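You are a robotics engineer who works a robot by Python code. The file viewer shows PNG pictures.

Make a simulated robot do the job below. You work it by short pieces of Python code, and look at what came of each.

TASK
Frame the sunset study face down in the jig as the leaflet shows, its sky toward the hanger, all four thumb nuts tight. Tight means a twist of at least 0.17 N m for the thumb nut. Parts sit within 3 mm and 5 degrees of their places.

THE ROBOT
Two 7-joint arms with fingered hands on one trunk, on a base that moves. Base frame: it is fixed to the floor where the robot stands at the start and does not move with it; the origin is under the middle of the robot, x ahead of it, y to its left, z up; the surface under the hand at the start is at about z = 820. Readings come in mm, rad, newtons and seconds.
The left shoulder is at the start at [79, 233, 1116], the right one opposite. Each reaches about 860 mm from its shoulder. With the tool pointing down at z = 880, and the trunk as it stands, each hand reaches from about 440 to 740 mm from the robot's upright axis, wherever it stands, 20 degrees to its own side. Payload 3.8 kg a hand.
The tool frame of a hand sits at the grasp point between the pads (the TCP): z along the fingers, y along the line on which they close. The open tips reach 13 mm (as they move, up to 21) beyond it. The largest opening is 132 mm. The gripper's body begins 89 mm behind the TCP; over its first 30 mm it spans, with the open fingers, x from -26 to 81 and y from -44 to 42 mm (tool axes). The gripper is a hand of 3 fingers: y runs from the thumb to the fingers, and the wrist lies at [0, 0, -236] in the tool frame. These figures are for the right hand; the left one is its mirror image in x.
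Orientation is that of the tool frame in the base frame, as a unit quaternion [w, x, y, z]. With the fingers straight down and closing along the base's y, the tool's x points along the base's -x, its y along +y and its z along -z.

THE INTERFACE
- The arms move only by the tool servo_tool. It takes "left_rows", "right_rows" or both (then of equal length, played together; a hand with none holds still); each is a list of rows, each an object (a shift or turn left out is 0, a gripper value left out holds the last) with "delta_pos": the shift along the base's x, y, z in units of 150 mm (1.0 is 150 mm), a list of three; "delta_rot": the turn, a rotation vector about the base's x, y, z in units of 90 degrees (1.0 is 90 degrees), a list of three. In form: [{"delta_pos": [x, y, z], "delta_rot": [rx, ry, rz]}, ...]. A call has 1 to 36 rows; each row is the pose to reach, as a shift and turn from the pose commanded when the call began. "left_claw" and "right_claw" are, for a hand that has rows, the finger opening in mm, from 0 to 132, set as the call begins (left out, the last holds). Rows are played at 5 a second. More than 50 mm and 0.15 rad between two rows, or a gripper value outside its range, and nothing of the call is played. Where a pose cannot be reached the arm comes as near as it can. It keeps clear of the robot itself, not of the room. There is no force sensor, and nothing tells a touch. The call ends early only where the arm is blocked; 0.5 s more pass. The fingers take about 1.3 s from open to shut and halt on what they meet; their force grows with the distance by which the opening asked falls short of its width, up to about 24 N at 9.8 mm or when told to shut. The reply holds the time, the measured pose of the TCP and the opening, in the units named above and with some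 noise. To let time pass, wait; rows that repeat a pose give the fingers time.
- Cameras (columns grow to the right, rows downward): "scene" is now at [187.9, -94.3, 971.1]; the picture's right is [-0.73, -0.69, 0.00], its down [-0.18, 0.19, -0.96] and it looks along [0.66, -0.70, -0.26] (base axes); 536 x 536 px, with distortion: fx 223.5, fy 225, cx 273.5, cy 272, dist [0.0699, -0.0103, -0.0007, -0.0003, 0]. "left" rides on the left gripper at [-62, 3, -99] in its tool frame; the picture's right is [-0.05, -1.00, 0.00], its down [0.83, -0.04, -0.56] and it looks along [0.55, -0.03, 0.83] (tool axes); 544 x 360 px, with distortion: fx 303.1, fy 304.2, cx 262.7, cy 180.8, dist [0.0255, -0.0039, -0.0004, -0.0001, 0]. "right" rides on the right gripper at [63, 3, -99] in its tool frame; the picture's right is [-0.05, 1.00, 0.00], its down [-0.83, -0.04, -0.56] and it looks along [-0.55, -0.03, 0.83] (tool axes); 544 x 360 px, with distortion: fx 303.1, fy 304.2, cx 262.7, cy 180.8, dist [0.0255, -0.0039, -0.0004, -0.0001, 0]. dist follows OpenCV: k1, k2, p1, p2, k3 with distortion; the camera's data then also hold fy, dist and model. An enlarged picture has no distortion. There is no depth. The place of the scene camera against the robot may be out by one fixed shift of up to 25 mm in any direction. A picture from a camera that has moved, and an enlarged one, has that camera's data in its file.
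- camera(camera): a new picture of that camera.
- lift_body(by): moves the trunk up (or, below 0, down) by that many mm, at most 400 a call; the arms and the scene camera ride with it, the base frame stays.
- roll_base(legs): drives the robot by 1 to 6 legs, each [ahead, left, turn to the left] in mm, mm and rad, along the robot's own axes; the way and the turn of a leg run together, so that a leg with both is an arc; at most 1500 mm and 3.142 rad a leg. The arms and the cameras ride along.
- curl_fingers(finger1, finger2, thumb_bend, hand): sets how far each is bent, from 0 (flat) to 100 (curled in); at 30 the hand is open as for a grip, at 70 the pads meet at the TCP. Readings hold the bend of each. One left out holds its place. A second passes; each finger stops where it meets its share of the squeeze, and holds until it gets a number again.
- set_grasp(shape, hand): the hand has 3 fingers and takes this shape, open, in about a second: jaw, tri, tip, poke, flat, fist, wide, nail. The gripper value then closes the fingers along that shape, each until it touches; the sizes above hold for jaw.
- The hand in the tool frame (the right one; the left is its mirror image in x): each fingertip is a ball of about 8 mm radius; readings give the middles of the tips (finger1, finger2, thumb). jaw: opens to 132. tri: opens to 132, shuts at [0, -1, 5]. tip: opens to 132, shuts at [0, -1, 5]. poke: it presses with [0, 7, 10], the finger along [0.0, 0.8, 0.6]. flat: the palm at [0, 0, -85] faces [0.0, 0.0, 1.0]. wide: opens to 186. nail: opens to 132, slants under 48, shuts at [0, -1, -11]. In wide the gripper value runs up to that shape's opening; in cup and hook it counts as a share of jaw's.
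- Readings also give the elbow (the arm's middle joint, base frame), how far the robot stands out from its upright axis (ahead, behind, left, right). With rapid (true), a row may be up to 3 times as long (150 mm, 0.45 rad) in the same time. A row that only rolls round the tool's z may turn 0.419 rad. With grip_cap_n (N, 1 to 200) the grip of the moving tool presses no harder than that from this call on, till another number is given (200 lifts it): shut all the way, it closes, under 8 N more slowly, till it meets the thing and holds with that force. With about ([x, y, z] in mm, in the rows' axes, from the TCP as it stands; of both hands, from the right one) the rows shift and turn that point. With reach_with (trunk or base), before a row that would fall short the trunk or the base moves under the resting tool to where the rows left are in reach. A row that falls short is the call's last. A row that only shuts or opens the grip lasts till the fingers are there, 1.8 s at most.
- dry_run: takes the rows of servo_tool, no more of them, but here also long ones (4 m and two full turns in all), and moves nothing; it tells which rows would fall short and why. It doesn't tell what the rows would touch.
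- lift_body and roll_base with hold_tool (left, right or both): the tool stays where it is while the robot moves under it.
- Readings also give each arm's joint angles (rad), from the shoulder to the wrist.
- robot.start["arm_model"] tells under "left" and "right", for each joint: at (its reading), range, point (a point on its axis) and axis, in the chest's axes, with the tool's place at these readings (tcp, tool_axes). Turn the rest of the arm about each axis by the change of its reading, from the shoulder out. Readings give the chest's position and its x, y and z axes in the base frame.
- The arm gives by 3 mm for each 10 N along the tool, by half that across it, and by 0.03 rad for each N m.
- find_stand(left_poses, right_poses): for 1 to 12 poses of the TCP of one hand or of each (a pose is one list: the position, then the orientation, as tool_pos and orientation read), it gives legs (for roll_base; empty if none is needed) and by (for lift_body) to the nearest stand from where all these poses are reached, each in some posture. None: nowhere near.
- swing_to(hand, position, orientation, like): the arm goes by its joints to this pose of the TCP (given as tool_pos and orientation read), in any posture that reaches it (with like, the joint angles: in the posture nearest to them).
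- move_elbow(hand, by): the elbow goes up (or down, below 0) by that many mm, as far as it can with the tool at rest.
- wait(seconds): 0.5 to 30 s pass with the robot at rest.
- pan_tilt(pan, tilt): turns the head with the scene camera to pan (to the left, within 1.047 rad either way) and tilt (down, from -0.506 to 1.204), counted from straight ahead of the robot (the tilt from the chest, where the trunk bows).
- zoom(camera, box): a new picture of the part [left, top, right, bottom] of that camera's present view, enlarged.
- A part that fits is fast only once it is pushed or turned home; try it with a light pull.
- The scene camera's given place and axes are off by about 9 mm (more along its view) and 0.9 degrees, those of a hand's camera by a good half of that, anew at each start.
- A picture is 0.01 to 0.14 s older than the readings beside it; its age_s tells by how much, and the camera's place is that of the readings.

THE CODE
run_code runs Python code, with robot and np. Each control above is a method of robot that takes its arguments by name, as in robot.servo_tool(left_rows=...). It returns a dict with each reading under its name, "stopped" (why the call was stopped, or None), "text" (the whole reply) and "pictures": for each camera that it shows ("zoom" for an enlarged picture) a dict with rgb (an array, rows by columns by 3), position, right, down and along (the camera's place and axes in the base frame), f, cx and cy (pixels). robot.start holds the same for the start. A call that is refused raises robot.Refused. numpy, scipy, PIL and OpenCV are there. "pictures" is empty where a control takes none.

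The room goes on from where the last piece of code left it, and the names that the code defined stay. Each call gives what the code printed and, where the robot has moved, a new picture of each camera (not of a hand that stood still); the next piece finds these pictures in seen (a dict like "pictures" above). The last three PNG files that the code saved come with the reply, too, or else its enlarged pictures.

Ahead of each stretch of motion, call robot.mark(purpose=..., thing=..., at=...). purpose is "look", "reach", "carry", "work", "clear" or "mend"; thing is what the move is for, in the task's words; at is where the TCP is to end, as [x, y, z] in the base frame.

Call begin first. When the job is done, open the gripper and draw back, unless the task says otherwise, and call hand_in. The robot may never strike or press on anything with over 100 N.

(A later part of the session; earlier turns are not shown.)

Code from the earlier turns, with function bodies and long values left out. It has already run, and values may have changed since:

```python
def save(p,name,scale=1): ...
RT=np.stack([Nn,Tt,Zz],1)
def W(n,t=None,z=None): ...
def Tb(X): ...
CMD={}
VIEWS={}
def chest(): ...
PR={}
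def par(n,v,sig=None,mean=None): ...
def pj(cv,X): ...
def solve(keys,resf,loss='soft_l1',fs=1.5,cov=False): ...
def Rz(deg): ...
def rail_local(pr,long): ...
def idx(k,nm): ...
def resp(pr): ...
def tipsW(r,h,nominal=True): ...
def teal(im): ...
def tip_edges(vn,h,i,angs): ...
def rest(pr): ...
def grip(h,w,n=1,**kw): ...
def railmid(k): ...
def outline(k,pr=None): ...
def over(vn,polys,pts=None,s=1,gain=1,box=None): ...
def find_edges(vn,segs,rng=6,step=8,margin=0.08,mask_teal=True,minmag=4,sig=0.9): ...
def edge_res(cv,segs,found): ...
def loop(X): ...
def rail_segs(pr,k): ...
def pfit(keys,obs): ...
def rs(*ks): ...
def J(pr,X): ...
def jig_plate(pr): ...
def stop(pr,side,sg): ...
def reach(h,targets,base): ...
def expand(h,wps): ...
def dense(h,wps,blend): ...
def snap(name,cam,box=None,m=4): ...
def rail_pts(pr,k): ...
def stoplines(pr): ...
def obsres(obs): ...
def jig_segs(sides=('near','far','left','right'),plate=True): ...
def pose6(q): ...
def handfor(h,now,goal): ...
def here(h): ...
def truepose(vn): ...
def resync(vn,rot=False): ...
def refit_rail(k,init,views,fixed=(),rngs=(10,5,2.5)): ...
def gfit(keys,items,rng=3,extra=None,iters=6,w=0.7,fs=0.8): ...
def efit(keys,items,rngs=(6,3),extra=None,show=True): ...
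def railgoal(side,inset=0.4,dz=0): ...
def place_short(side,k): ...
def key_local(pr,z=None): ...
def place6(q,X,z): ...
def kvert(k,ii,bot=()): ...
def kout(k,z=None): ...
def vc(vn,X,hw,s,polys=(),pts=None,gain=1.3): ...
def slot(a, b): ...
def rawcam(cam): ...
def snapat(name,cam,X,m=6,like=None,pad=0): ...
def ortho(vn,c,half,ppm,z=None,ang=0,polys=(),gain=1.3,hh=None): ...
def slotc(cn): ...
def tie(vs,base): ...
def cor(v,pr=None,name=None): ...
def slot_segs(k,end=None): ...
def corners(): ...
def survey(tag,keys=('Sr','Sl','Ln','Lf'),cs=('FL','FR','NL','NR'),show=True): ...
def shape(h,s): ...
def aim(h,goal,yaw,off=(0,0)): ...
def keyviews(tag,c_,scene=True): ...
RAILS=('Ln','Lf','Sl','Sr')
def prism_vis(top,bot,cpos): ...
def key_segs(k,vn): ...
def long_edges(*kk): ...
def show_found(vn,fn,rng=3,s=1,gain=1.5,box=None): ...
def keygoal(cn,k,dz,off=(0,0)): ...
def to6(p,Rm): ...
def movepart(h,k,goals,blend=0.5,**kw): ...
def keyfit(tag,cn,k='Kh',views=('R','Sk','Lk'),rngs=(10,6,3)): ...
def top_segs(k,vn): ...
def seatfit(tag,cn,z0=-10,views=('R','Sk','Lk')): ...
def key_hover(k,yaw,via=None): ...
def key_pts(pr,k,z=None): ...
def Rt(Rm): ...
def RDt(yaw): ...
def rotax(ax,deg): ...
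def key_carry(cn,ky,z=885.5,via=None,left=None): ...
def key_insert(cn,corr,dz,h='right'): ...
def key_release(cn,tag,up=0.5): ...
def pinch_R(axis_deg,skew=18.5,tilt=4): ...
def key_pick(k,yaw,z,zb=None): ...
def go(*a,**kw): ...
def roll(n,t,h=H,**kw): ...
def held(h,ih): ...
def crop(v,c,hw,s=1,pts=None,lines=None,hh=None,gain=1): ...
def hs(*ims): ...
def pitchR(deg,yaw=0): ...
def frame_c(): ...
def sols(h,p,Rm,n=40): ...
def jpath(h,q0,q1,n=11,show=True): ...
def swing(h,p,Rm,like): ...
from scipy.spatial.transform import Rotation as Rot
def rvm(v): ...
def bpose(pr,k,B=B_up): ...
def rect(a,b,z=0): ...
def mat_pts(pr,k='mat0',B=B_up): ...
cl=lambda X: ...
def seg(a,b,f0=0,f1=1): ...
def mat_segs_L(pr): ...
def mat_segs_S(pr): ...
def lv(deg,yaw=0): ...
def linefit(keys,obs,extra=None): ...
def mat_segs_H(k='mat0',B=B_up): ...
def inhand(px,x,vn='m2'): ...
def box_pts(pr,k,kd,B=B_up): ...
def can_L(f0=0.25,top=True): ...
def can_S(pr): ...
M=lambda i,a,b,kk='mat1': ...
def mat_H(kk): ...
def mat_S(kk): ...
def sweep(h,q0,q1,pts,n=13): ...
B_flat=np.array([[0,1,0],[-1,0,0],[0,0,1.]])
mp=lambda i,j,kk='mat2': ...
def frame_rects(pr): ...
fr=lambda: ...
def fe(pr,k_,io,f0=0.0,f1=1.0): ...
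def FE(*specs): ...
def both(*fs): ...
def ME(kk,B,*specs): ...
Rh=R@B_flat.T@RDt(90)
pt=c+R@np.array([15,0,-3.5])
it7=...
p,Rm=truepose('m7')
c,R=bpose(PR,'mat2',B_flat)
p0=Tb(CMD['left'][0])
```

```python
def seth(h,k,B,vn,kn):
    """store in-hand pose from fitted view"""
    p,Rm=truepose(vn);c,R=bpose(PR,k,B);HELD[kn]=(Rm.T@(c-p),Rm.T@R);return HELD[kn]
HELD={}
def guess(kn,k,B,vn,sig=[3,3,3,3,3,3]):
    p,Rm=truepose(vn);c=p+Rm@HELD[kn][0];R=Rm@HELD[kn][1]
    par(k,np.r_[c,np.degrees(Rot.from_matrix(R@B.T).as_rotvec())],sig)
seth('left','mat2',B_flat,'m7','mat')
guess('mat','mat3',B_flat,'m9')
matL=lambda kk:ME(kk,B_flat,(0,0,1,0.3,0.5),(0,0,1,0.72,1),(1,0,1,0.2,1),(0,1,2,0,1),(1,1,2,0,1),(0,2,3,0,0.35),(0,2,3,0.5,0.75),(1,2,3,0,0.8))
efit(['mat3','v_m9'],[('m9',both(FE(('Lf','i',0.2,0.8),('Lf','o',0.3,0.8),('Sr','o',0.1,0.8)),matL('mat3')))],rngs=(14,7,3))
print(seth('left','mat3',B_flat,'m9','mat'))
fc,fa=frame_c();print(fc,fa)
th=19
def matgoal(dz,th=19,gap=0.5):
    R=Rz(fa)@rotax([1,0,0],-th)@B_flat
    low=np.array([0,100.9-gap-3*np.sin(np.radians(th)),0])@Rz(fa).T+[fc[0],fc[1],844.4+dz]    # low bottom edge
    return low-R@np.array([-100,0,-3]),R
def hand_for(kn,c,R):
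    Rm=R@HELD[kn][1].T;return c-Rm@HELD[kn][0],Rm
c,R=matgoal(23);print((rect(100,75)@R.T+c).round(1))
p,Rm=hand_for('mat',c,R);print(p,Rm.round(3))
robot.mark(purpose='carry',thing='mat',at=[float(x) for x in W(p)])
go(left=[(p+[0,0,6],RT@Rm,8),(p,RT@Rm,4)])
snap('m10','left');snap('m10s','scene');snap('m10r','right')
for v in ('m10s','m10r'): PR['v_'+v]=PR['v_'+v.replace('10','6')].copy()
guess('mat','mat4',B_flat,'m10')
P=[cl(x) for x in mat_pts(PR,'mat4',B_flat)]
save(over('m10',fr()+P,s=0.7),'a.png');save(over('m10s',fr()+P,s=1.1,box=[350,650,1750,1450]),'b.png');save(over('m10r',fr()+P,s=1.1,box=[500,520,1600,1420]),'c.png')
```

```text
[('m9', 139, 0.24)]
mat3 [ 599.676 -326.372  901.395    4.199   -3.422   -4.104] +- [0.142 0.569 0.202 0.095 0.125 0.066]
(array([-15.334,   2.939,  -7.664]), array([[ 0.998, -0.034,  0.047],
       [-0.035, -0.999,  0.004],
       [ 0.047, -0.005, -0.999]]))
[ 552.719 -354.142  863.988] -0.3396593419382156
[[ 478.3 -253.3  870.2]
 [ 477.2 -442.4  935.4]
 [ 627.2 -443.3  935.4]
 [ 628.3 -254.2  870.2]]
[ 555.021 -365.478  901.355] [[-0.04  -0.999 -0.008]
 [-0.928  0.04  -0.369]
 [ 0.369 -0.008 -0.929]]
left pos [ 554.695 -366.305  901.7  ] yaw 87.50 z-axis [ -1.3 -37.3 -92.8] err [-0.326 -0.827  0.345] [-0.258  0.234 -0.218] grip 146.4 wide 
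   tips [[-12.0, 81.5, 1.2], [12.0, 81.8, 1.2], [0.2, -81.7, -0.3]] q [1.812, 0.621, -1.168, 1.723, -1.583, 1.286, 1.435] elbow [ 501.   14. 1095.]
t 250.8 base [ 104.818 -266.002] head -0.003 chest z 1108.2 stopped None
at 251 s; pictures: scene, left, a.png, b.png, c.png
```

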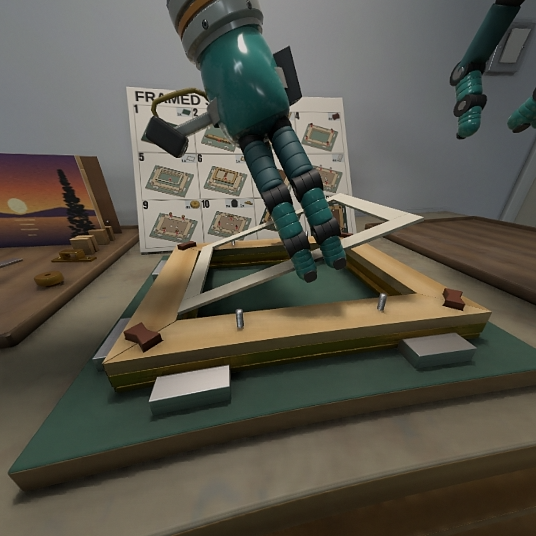

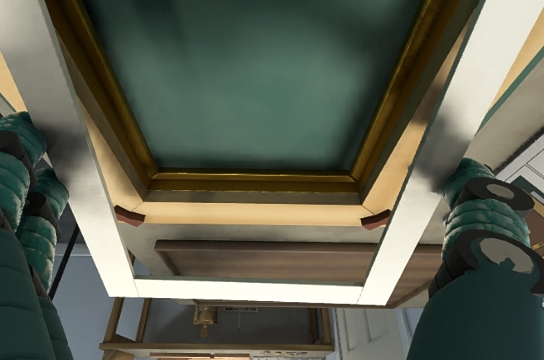

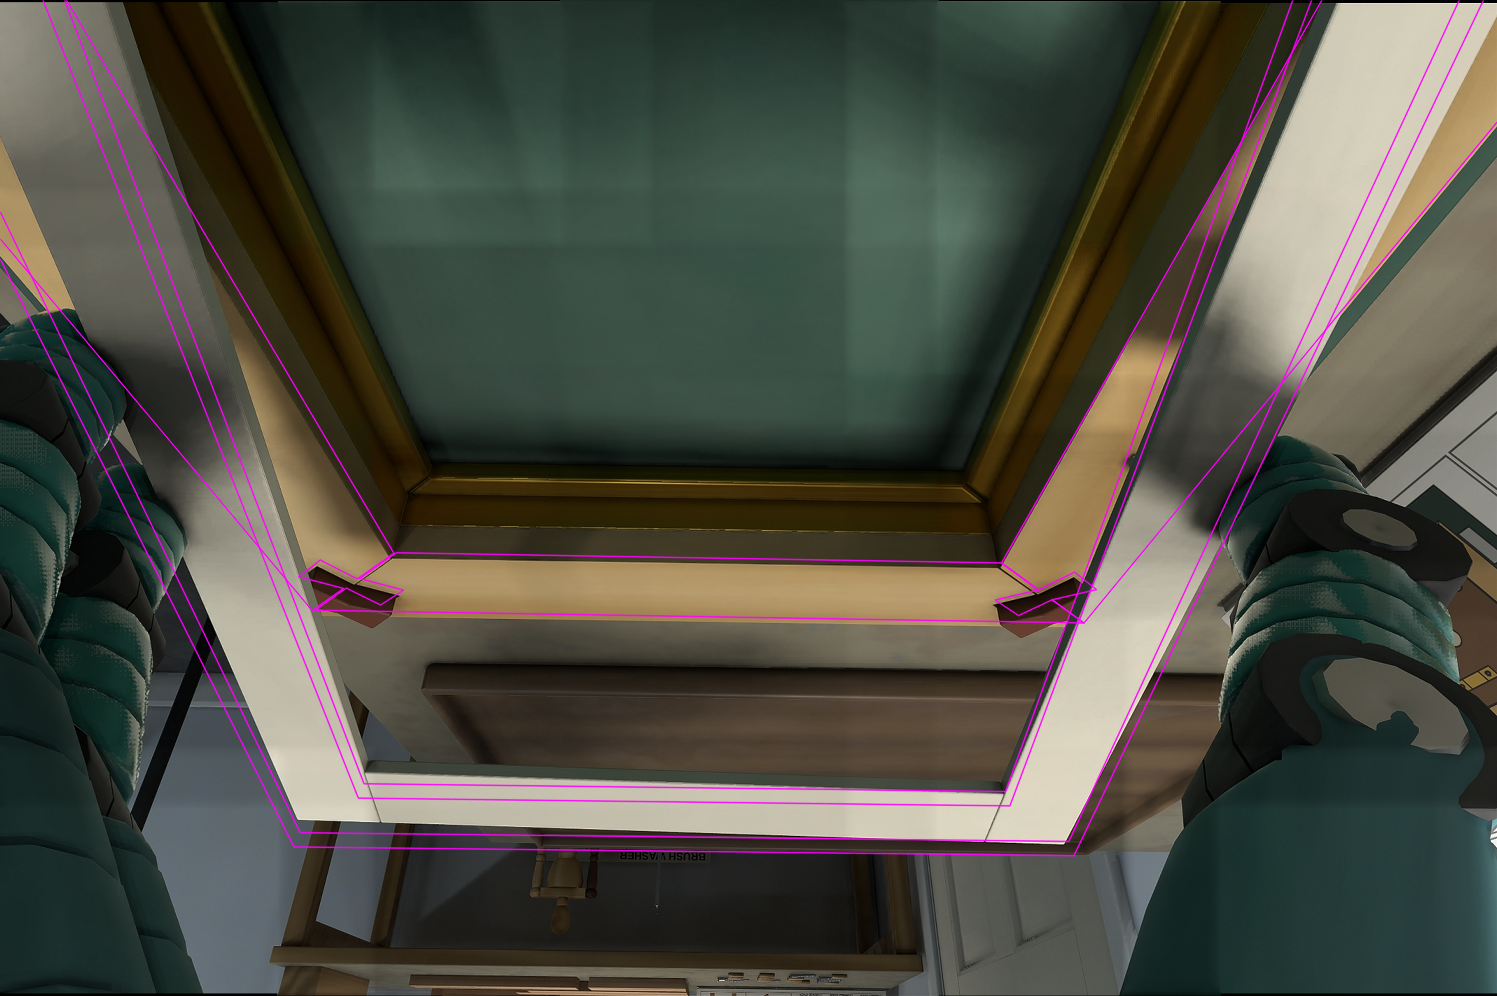

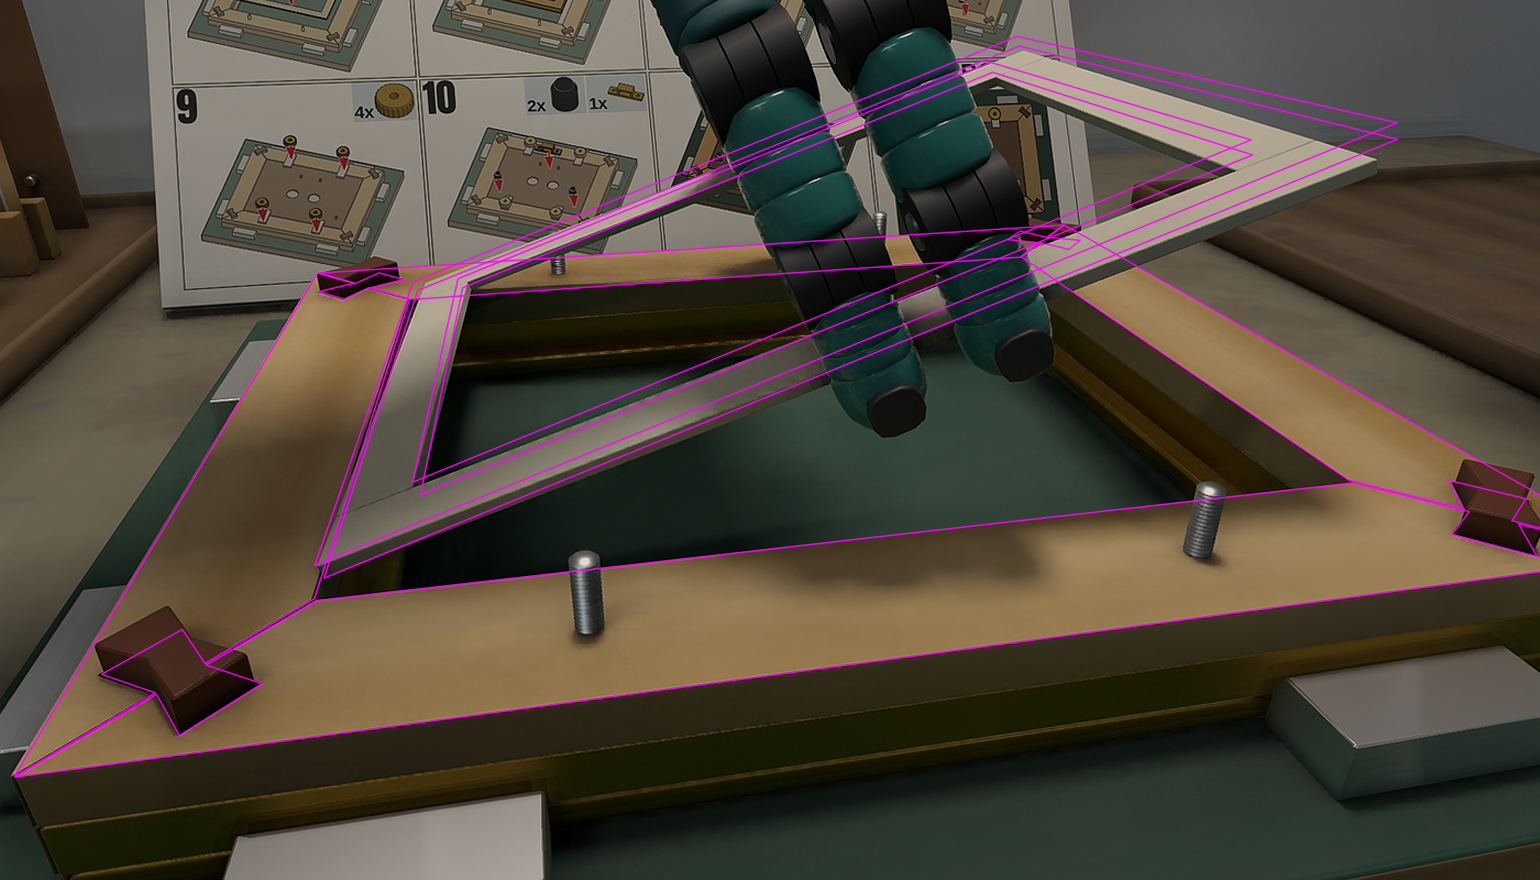

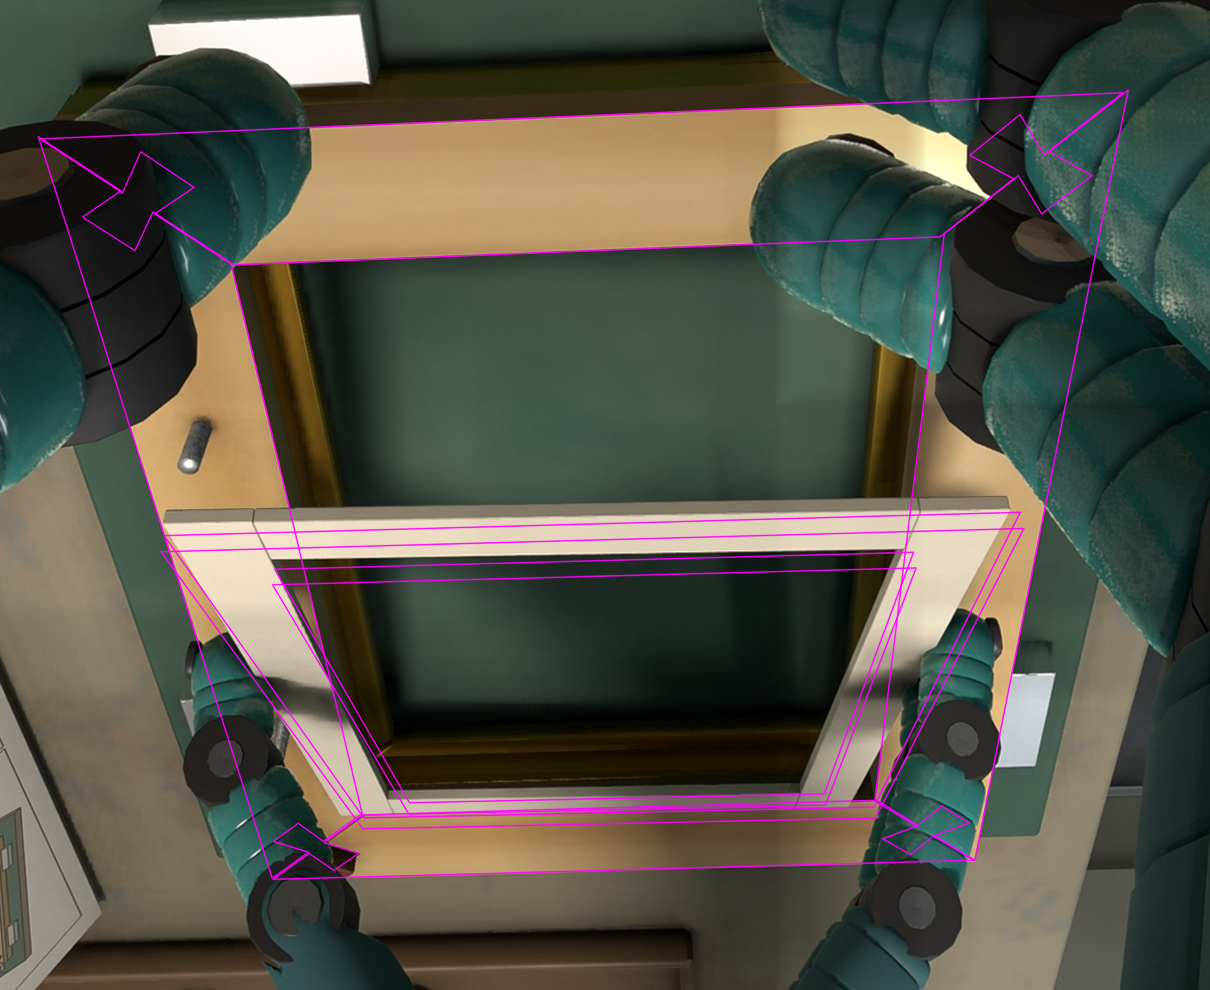

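```python
k=1/0.7
par('mat4',PR['mat4'],[10,10,10,10,10,10])
mp=lambda i,j,kk='mat4':(lambda pr:mat_pts(pr,kk,B_flat)[i][j])
S=lambda x,y:(350+x/1.1,650+y/1.1);Rr=lambda x,y:(500+x/1.1,520+y/1.1)
efit(['v_m10'],[('m10',FE(('Sr','i'),('Sr','o',0.2,0.8),('Ln','i',0,0.45),('Lf','i',0,0.45)))],rngs=(12,6,3))
pfit(['mat4'],[('m10',mp(0,1),(298*k,820*k)),('m10',mp(0,2),(1066*k,843*k)),('m10',mp(1,1),(365*k,772*k)),('m10',mp(1,2),(1004*k,793*k)),
  ('m10s',mp(0,1),S(1376,158)),('m10s',mp(0,2),S(1022,52)),('m10s',mp(0,0),S(331,560)),('m10s',mp(1,0),S(425,484)),('m10s',mp(1,3),S(469,286)),
  ('m10r',mp(0,1),Rr(1011,512)),('m10r',mp(0,2),Rr(163,525)),('m10r',mp(1,1),Rr(900,550)),('m10r',mp(1,2),Rr(272,559))])
it=[('m10',both(FE(('Sr','i'),('Sr','o',0.2,0.8),('Ln','i',0,0.45),('Lf','i',0,0.45)),matL('mat4'))),
    ('m10r',both(FE(('Sr','i',0.3,1),('Sr','o',0.35,0.7),('Lf','i',0,0.3),('Sl','o',0.2,0.8)),ME('mat4',B_flat,(2,1,2,0,1),(1,1,2,0,1),(0,0,1,0.7,1),(0,2,3,0,0.3),(3,0,1,0.1,0.9)))),
    ('m10s',both(FE(('Ln','i'),('Ln','o'),('Sr','i',0,0.7),('Sl','o',0,0.8)),ME('mat4',B_flat,(2,0,1,0.05,0.42),(2,0,1,0.75,1),(1,0,1,0.05,0.4),(0,1,2,0,1),(3,1,2,0.1,0.9),(0,2,3,0.6,1),(1,0,3,0,1))))]
efit(['mat4','v_m10','v_m10r','v_m10s'],it,rngs=(6,3))
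P=mat_pts(PR,'mat4',B_flat)
toF=lambda X:(np.array(X)-[fc[0],fc[1],0])@Rz(fa)
print(toF(P[0]).round(1),toF(P[2]).round(1));print(seth('left','mat4',B_flat,'m10','mat_'))
P=[cl(x) for x in P]
save(over('m10',fr()+P,s=0.7),'a.png');save(over('m10s',fr()+P,s=1.1,box=[350,650,1750,1450]),'b.png');save(hs(vc('m10s',P[0][0],70,5),vc('m10s',P[0][3],70,5)),'c.png')
```

```text
[('m10', 100, 0.04)]
[('mat4', array([ 556.626, -350.222,  898.055,  -19.224,   -0.035,   -2.435]))] res [-0.5  2.  -1.7  2.4  0.4  1.9  1.9  1.4  0.7 -1.3  2.3 -2.  -8.6  7.  -7.7  4.4  2.  -2.  -2.2 -3.3 -3.9 -4.8  1.6 -2.9 -4.3 -3.3]
[('m10', 290, 0.24), ('m10r', 193, 0.25), ('m10s', 267, 0.48)]
mat4 [ 556.219 -349.573  898.334  -18.97    -0.114   -2.313] +- [0.059 0.081 0.052 0.03  0.033 0.04 ]
[[-68.  101.6 865.2]
 [-74.9 -87.4 930.2]
 [ 75.  -92.4 931.5]
 [ 81.9  96.6 866.5]] [[-68.1 100.6 862.4]
 [-74.9 -88.4 927.3]
 [ 75.  -93.4 928.6]
 [ 81.9  95.6 863.6]]
(array([-15.983,   0.113,  -4.56 ]), array([[ 0.999, -0.004,  0.053],
       [-0.004, -1.   ,  0.007],
       [ 0.053, -0.007, -0.999]]))
at 251 s; pictures: a.png, b.png, c.png
```

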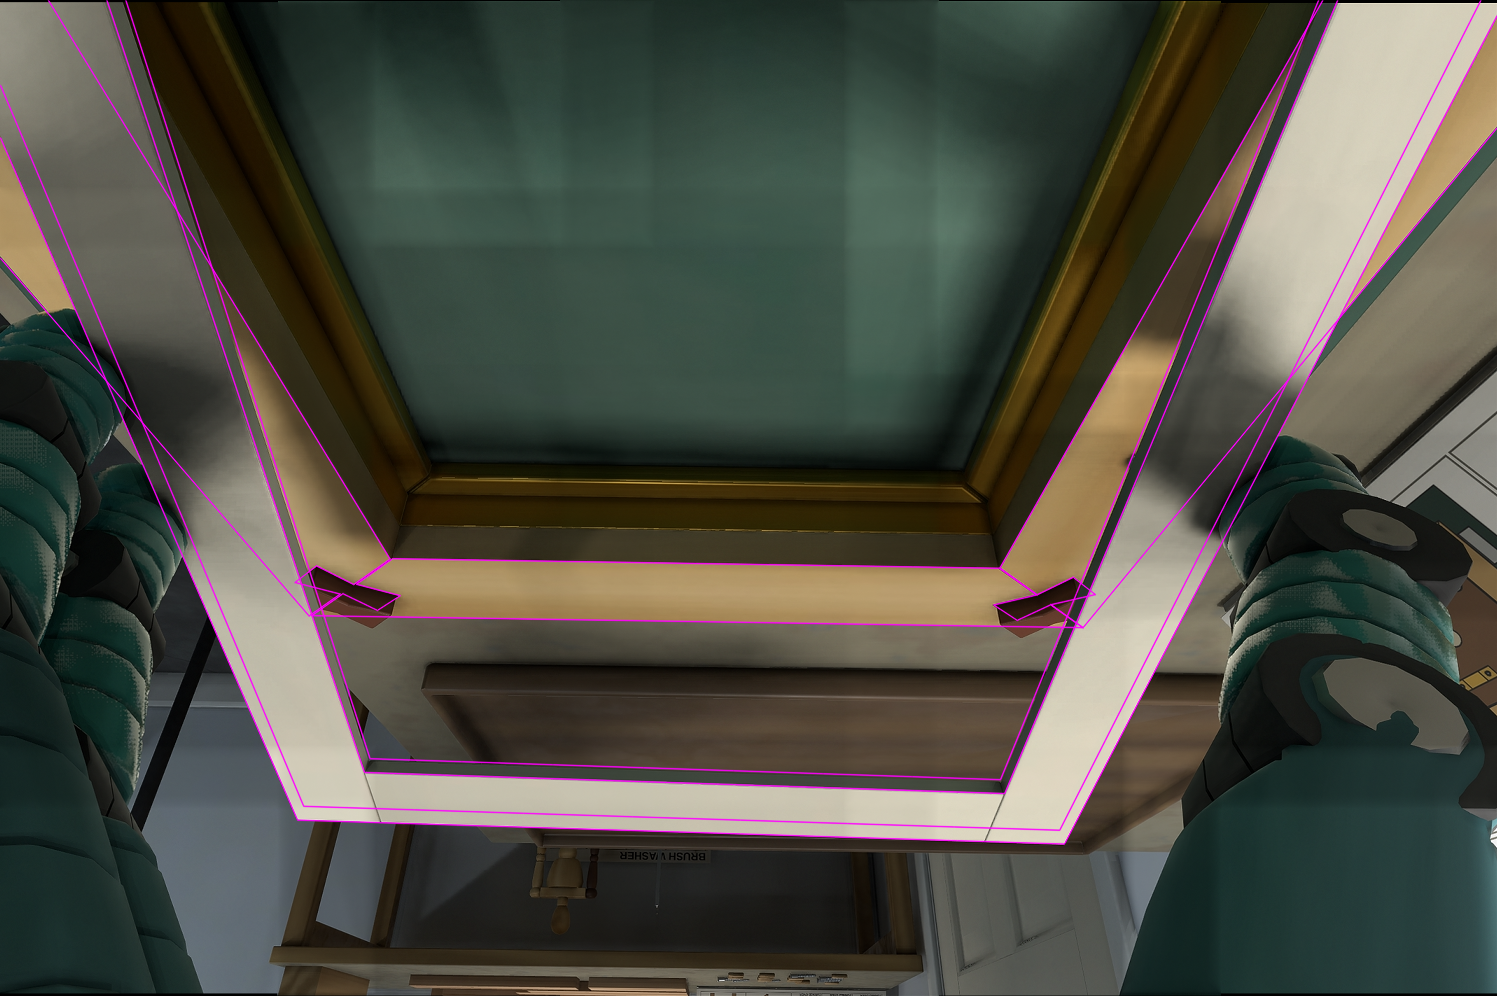

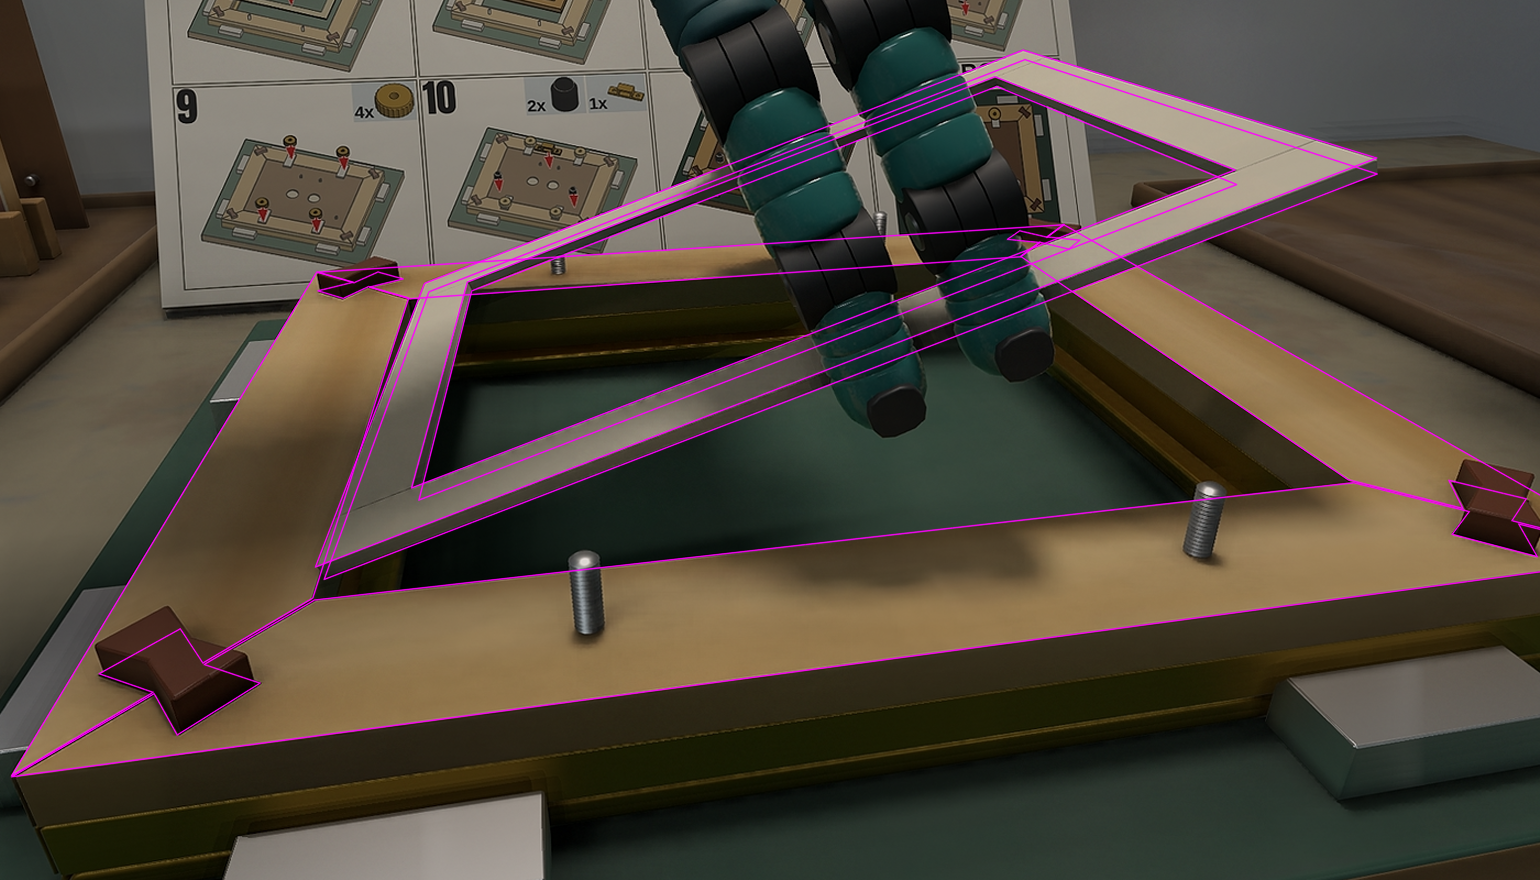

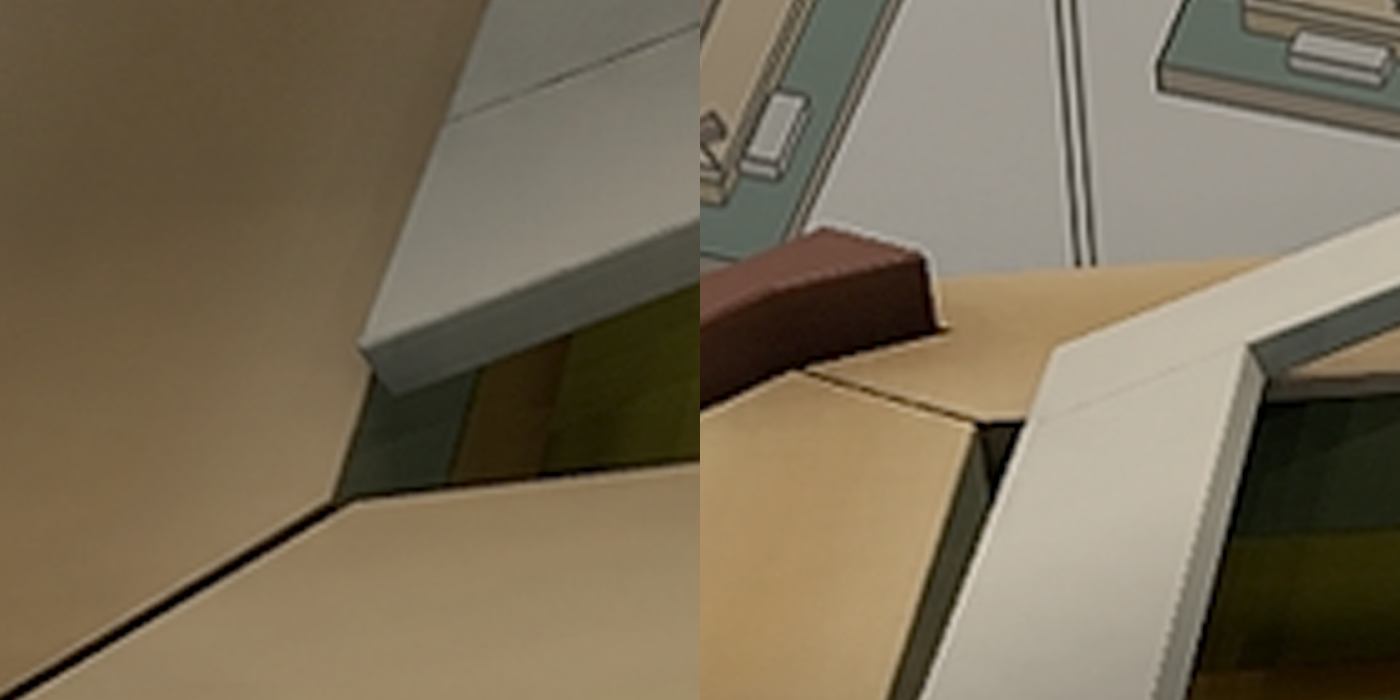

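```python
HELD['mat']=(HELD['mat_'][0],HELD['mat_'][1]@rotax([0,1,0],0))
a=HELD['mat'][1]
for s in (1,-1):
    b=a@rotax([0,1,0],s*2.0)
    if abs(b[0,2])<abs(a[0,2]): HELD['mat']=(HELD['mat'][0],b)
print(HELD['mat'])
def relgo(h,vn,p,Rm):
    """commanded pose (table position, world R) that brings the true hand, as seen in view vn, to p,Rm"""
    pt,Rt=truepose(vn);pc,Rc=Tb(CMD[h][0]),RT.T@CMD[h][1]
    return pc+(p-pt),RT@(Rm@Rt.T@Rc)
c,R=matgoal(24,19,3)
p,Rw=relgo('left','m10',*hand_for('mat',c,R));p0=Tb(CMD['left'][0]);print(p0,p)
robot.mark(purpose='carry',thing='mat',at=[float(x) for x in W(p)])
go(left=[(p0+[0,-1,6],None,4),(p,Rw,4)])
snap('m11','left');snap('m11s','scene');snap('m11r','right')
for v in ('m11s','m11r'): PR['v_'+v]=PR['v_'+v.replace('11','10')].copy()
efit(['v_m11'],[('m11',FE(('Sr','i'),('Sr','o',0.2,0.8),('Ln','i',0,0.45),('Lf','i',0,0.45)))],rngs=(12,6,3))
guess('mat','mat5',B_flat,'m11')
def itmat(n,kk): return [(n,both(FE(('Sr','i'),('Sr','o',0.2,0.8),('Ln','i',0,0.45),('Lf','i',0,0.45)),matL(kk))),
    (n+'r',both(FE(('Sr','i',0.3,1),('Sr','o',0.35,0.7),('Lf','i',0,0.3),('Sl','o',0.2,0.8)),ME(kk,B_flat,(2,1,2,0,1),(1,1,2,0,1),(0,0,1,0.7,1),(0,2,3,0,0.3),(3,0,1,0.1,0.9)))),
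    (n+'s',both(FE(('Ln','i'),('Ln','o'),('Sr','i',0,0.7),('Sl','o',0,0.8)),ME(kk,B_flat,(2,0,1,0.05,0.42),(2,0,1,0.75,1),(1,0,1,0.05,0.4),(0,1,2,0,1),(3,1,2,0.1,0.9),(0,2,3,0.6,1),(1,0,3,0,1))))]
P=[cl(x) for x in mat_pts(PR,'mat5',B_flat)]
save(over('m11',fr()+P,s=0.7),'a.png');save(over('m11s',fr()+P,s=1.1,box=[350,650,1750,1450]),'b.png')
```

```text
(array([-15.983,   0.113,  -4.56 ]), array([[ 1.   , -0.004,  0.018],
       [-0.004, -1.   ,  0.007],
       [ 0.018, -0.007, -1.   ]]))
[ 555.021 -365.478  901.355] [ 552.107 -366.763  906.247]
left pos [ 551.635 -366.523  907.2  ] yaw 89.70 z-axis [ -0.4 -33.8 -94.1] err [-0.472  0.24   0.953] [-0.04   0.106  0.068] grip 145.9 wide 
   tips [[-12.0, 81.5, 1.2], [12.0, 81.8, 1.2], [0.2, -81.7, -0.3]] q [1.841, 0.602, -1.178, 1.716, -1.581, 1.321, 1.496] elbow [ 502.    9. 1100.]
t 251.9 base [ 104.818 -266.002] head -0.003 chest z 1108.2 stopped None
[('m11', 100, 0.02)]
at 252 s; pictures: scene, left, a.png, b.png
```

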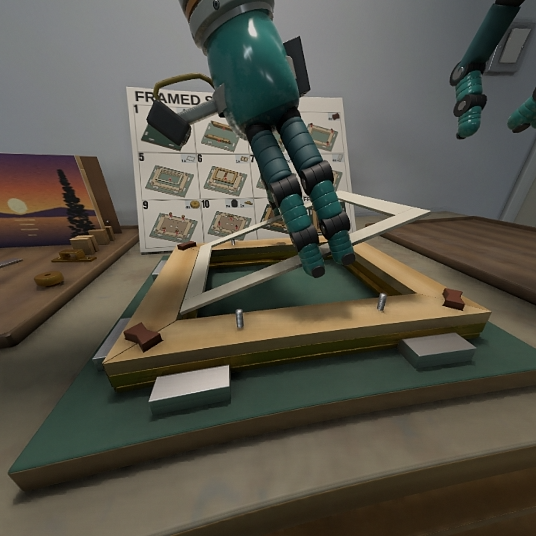

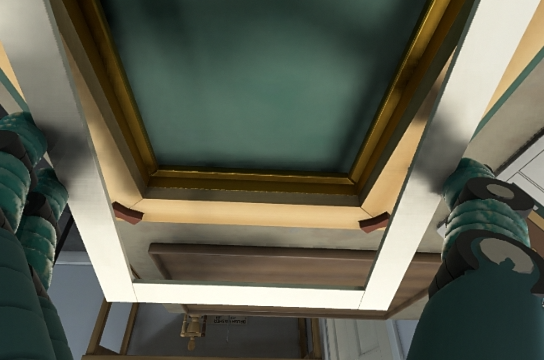

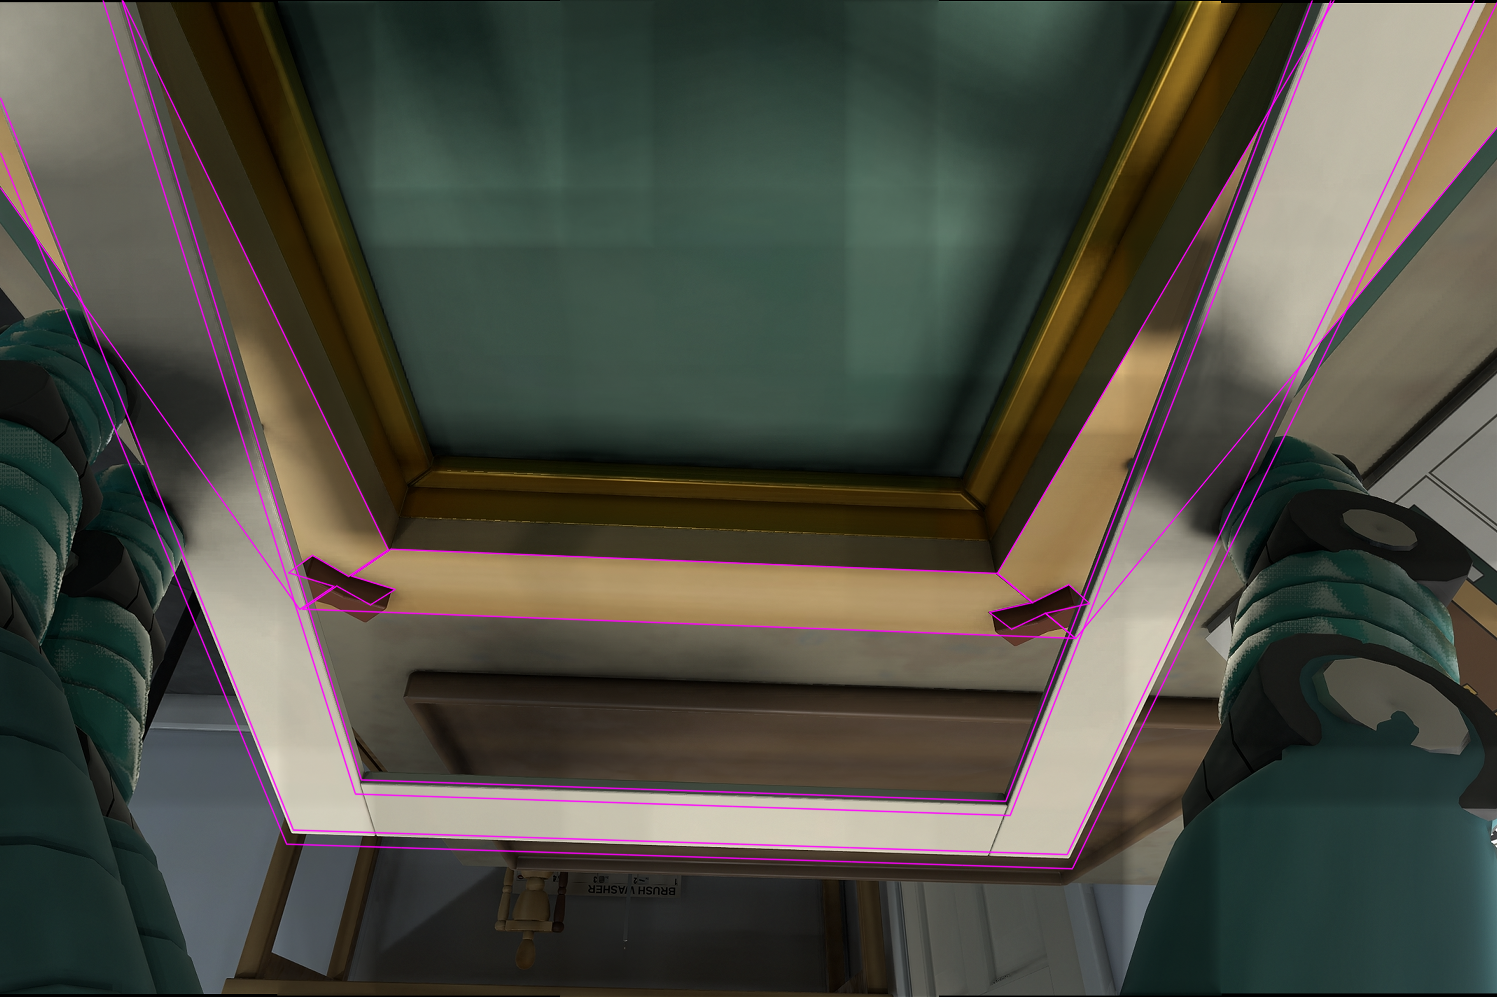

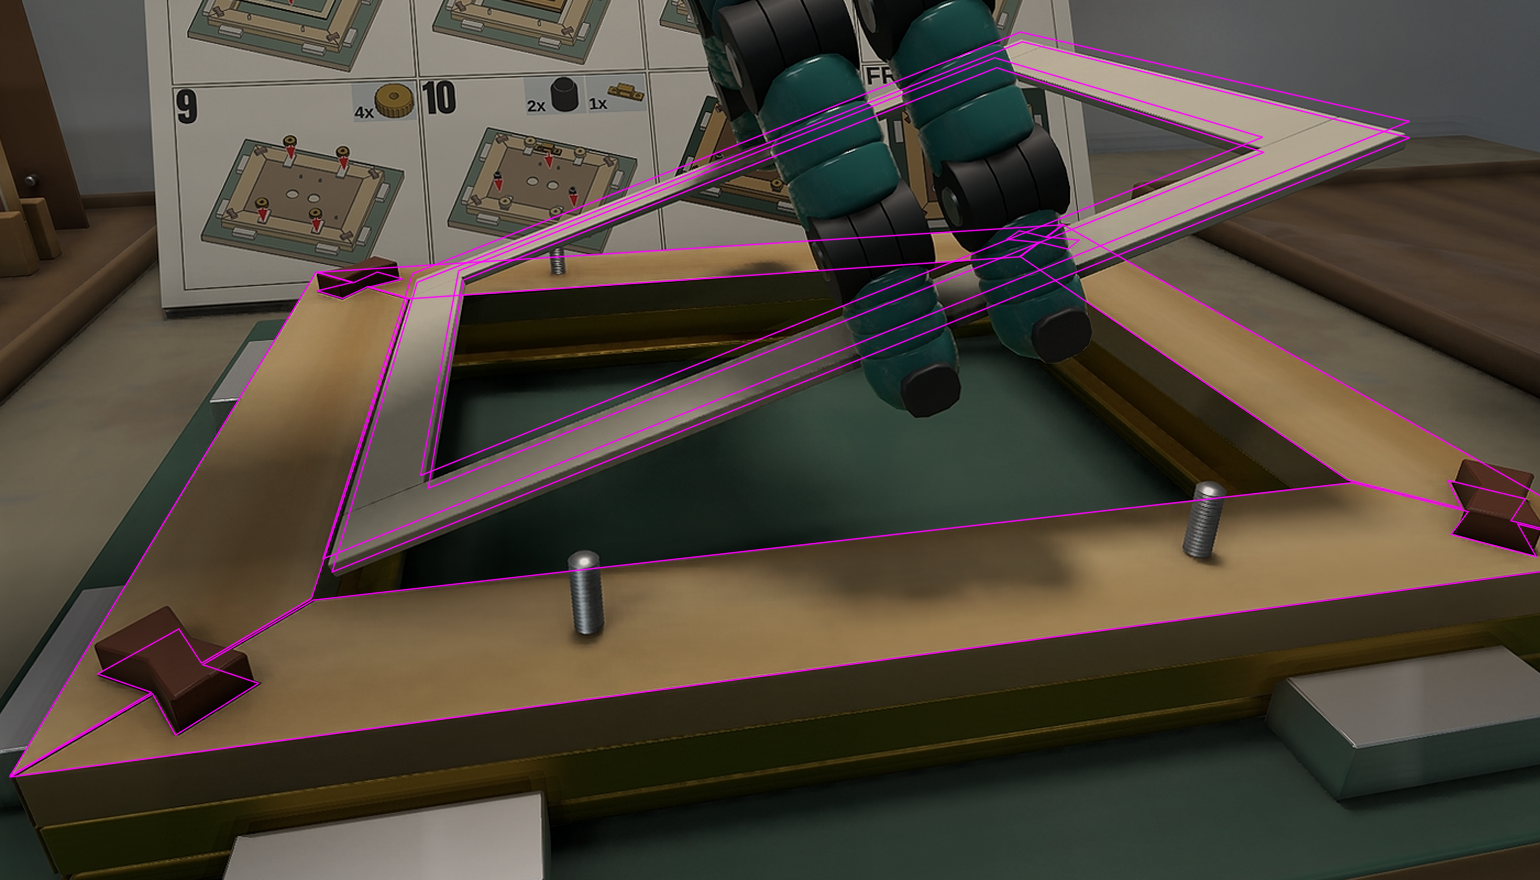

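```python
par('mat5',PR['mat5'],[10,10,10,10,10,10])
mp=lambda i,j,kk='mat5':(lambda pr:mat_pts(pr,kk,B_flat)[i][j])
pfit(['mat5'],[('m11',mp(0,1),(291*k,832*k)),('m11',mp(0,2),(1069*k,857*k)),('m11',mp(1,1),(361*k,783*k)),('m11',mp(1,2),(1008*k,804*k)),
  ('m11s',mp(0,1),S(1404,133)),('m11s',mp(0,2),S(1020,41)),('m11s',mp(0,0),S(328,562)),('m11s',mp(1,1),S(1258,150))])
efit(['mat5','v_m11','v_m11r','v_m11s'],itmat('m11','mat5'),rngs=(6,3))
P=mat_pts(PR,'mat5',B_flat)
print(toF(P[0]).round(1),toF(P[2]).round(1));print(seth('left','mat5',B_flat,'m11','mat'))
print([ (k_,toF(rail_pts(PR,k_)[[5,6]]).round(1)) for k_ in RAILS])
P=[cl(x) for x in P]
save(over('m11',fr()+P,s=0.7),'a.png');save(over('m11r',fr()+P,s=1.1,box=[500,520,1600,1420]),'b.png');save(hs(vc('m11s',P[0][0],70,5,fr()+P),vc('m11s',P[0][3],70,5,fr()+P)),'c.png')
```

```text
[('mat5', array([ 553.065, -351.503,  902.189,  -18.75 ,   -0.021,   -0.43 ]))] res [ 1.   0.4 -0.3 -0.1 -0.1 -1.4  0.1 -0.3  0.  -0.1  1.8 -1.4 -1.3  0.8  0.6 -2.1]
[('m11', 287, 0.24), ('m11r', 194, 0.27), ('m11s', 267, 0.46)]
mat5 [ 552.626 -350.978  902.362  -18.831   -0.078   -0.242] +- [0.058 0.081 0.051 0.03  0.033 0.039]
[[-75.2  97.7 869.9]
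 [-75.  -91.6 934.5]
 [ 75.  -91.3 934.8]
 [ 74.8  98.  870.2]] [[-75.2  96.7 867.1]
 [-75.  -92.6 931.6]
 [ 75.  -92.3 932. ]
 [ 74.8  97.  867.4]]
(array([-16.21 ,  -0.363,  -2.558]), array([[ 1.   , -0.001,  0.019],
       [-0.002, -1.   ,  0.005],
       [ 0.019, -0.005, -1.   ]]))
[('Ln', array([[ -76.7, -101.3,  863.9],
       [ -76.2,  100.5,  863.9]])), ('Lf', array([[  76.3,  100.9,  863.7],
       [  76.3, -100.9,  863.9]])), ('Sl', array([[-75.7, 100.8, 864. ],
       [ 76. , 101.1, 864.1]])), ('Sr', array([[  75.9, -100.5,  864.2],
       [ -75.8, -100.7,  864.1]]))]
at 252 s; pictures: a.png, b.png, c.png
```

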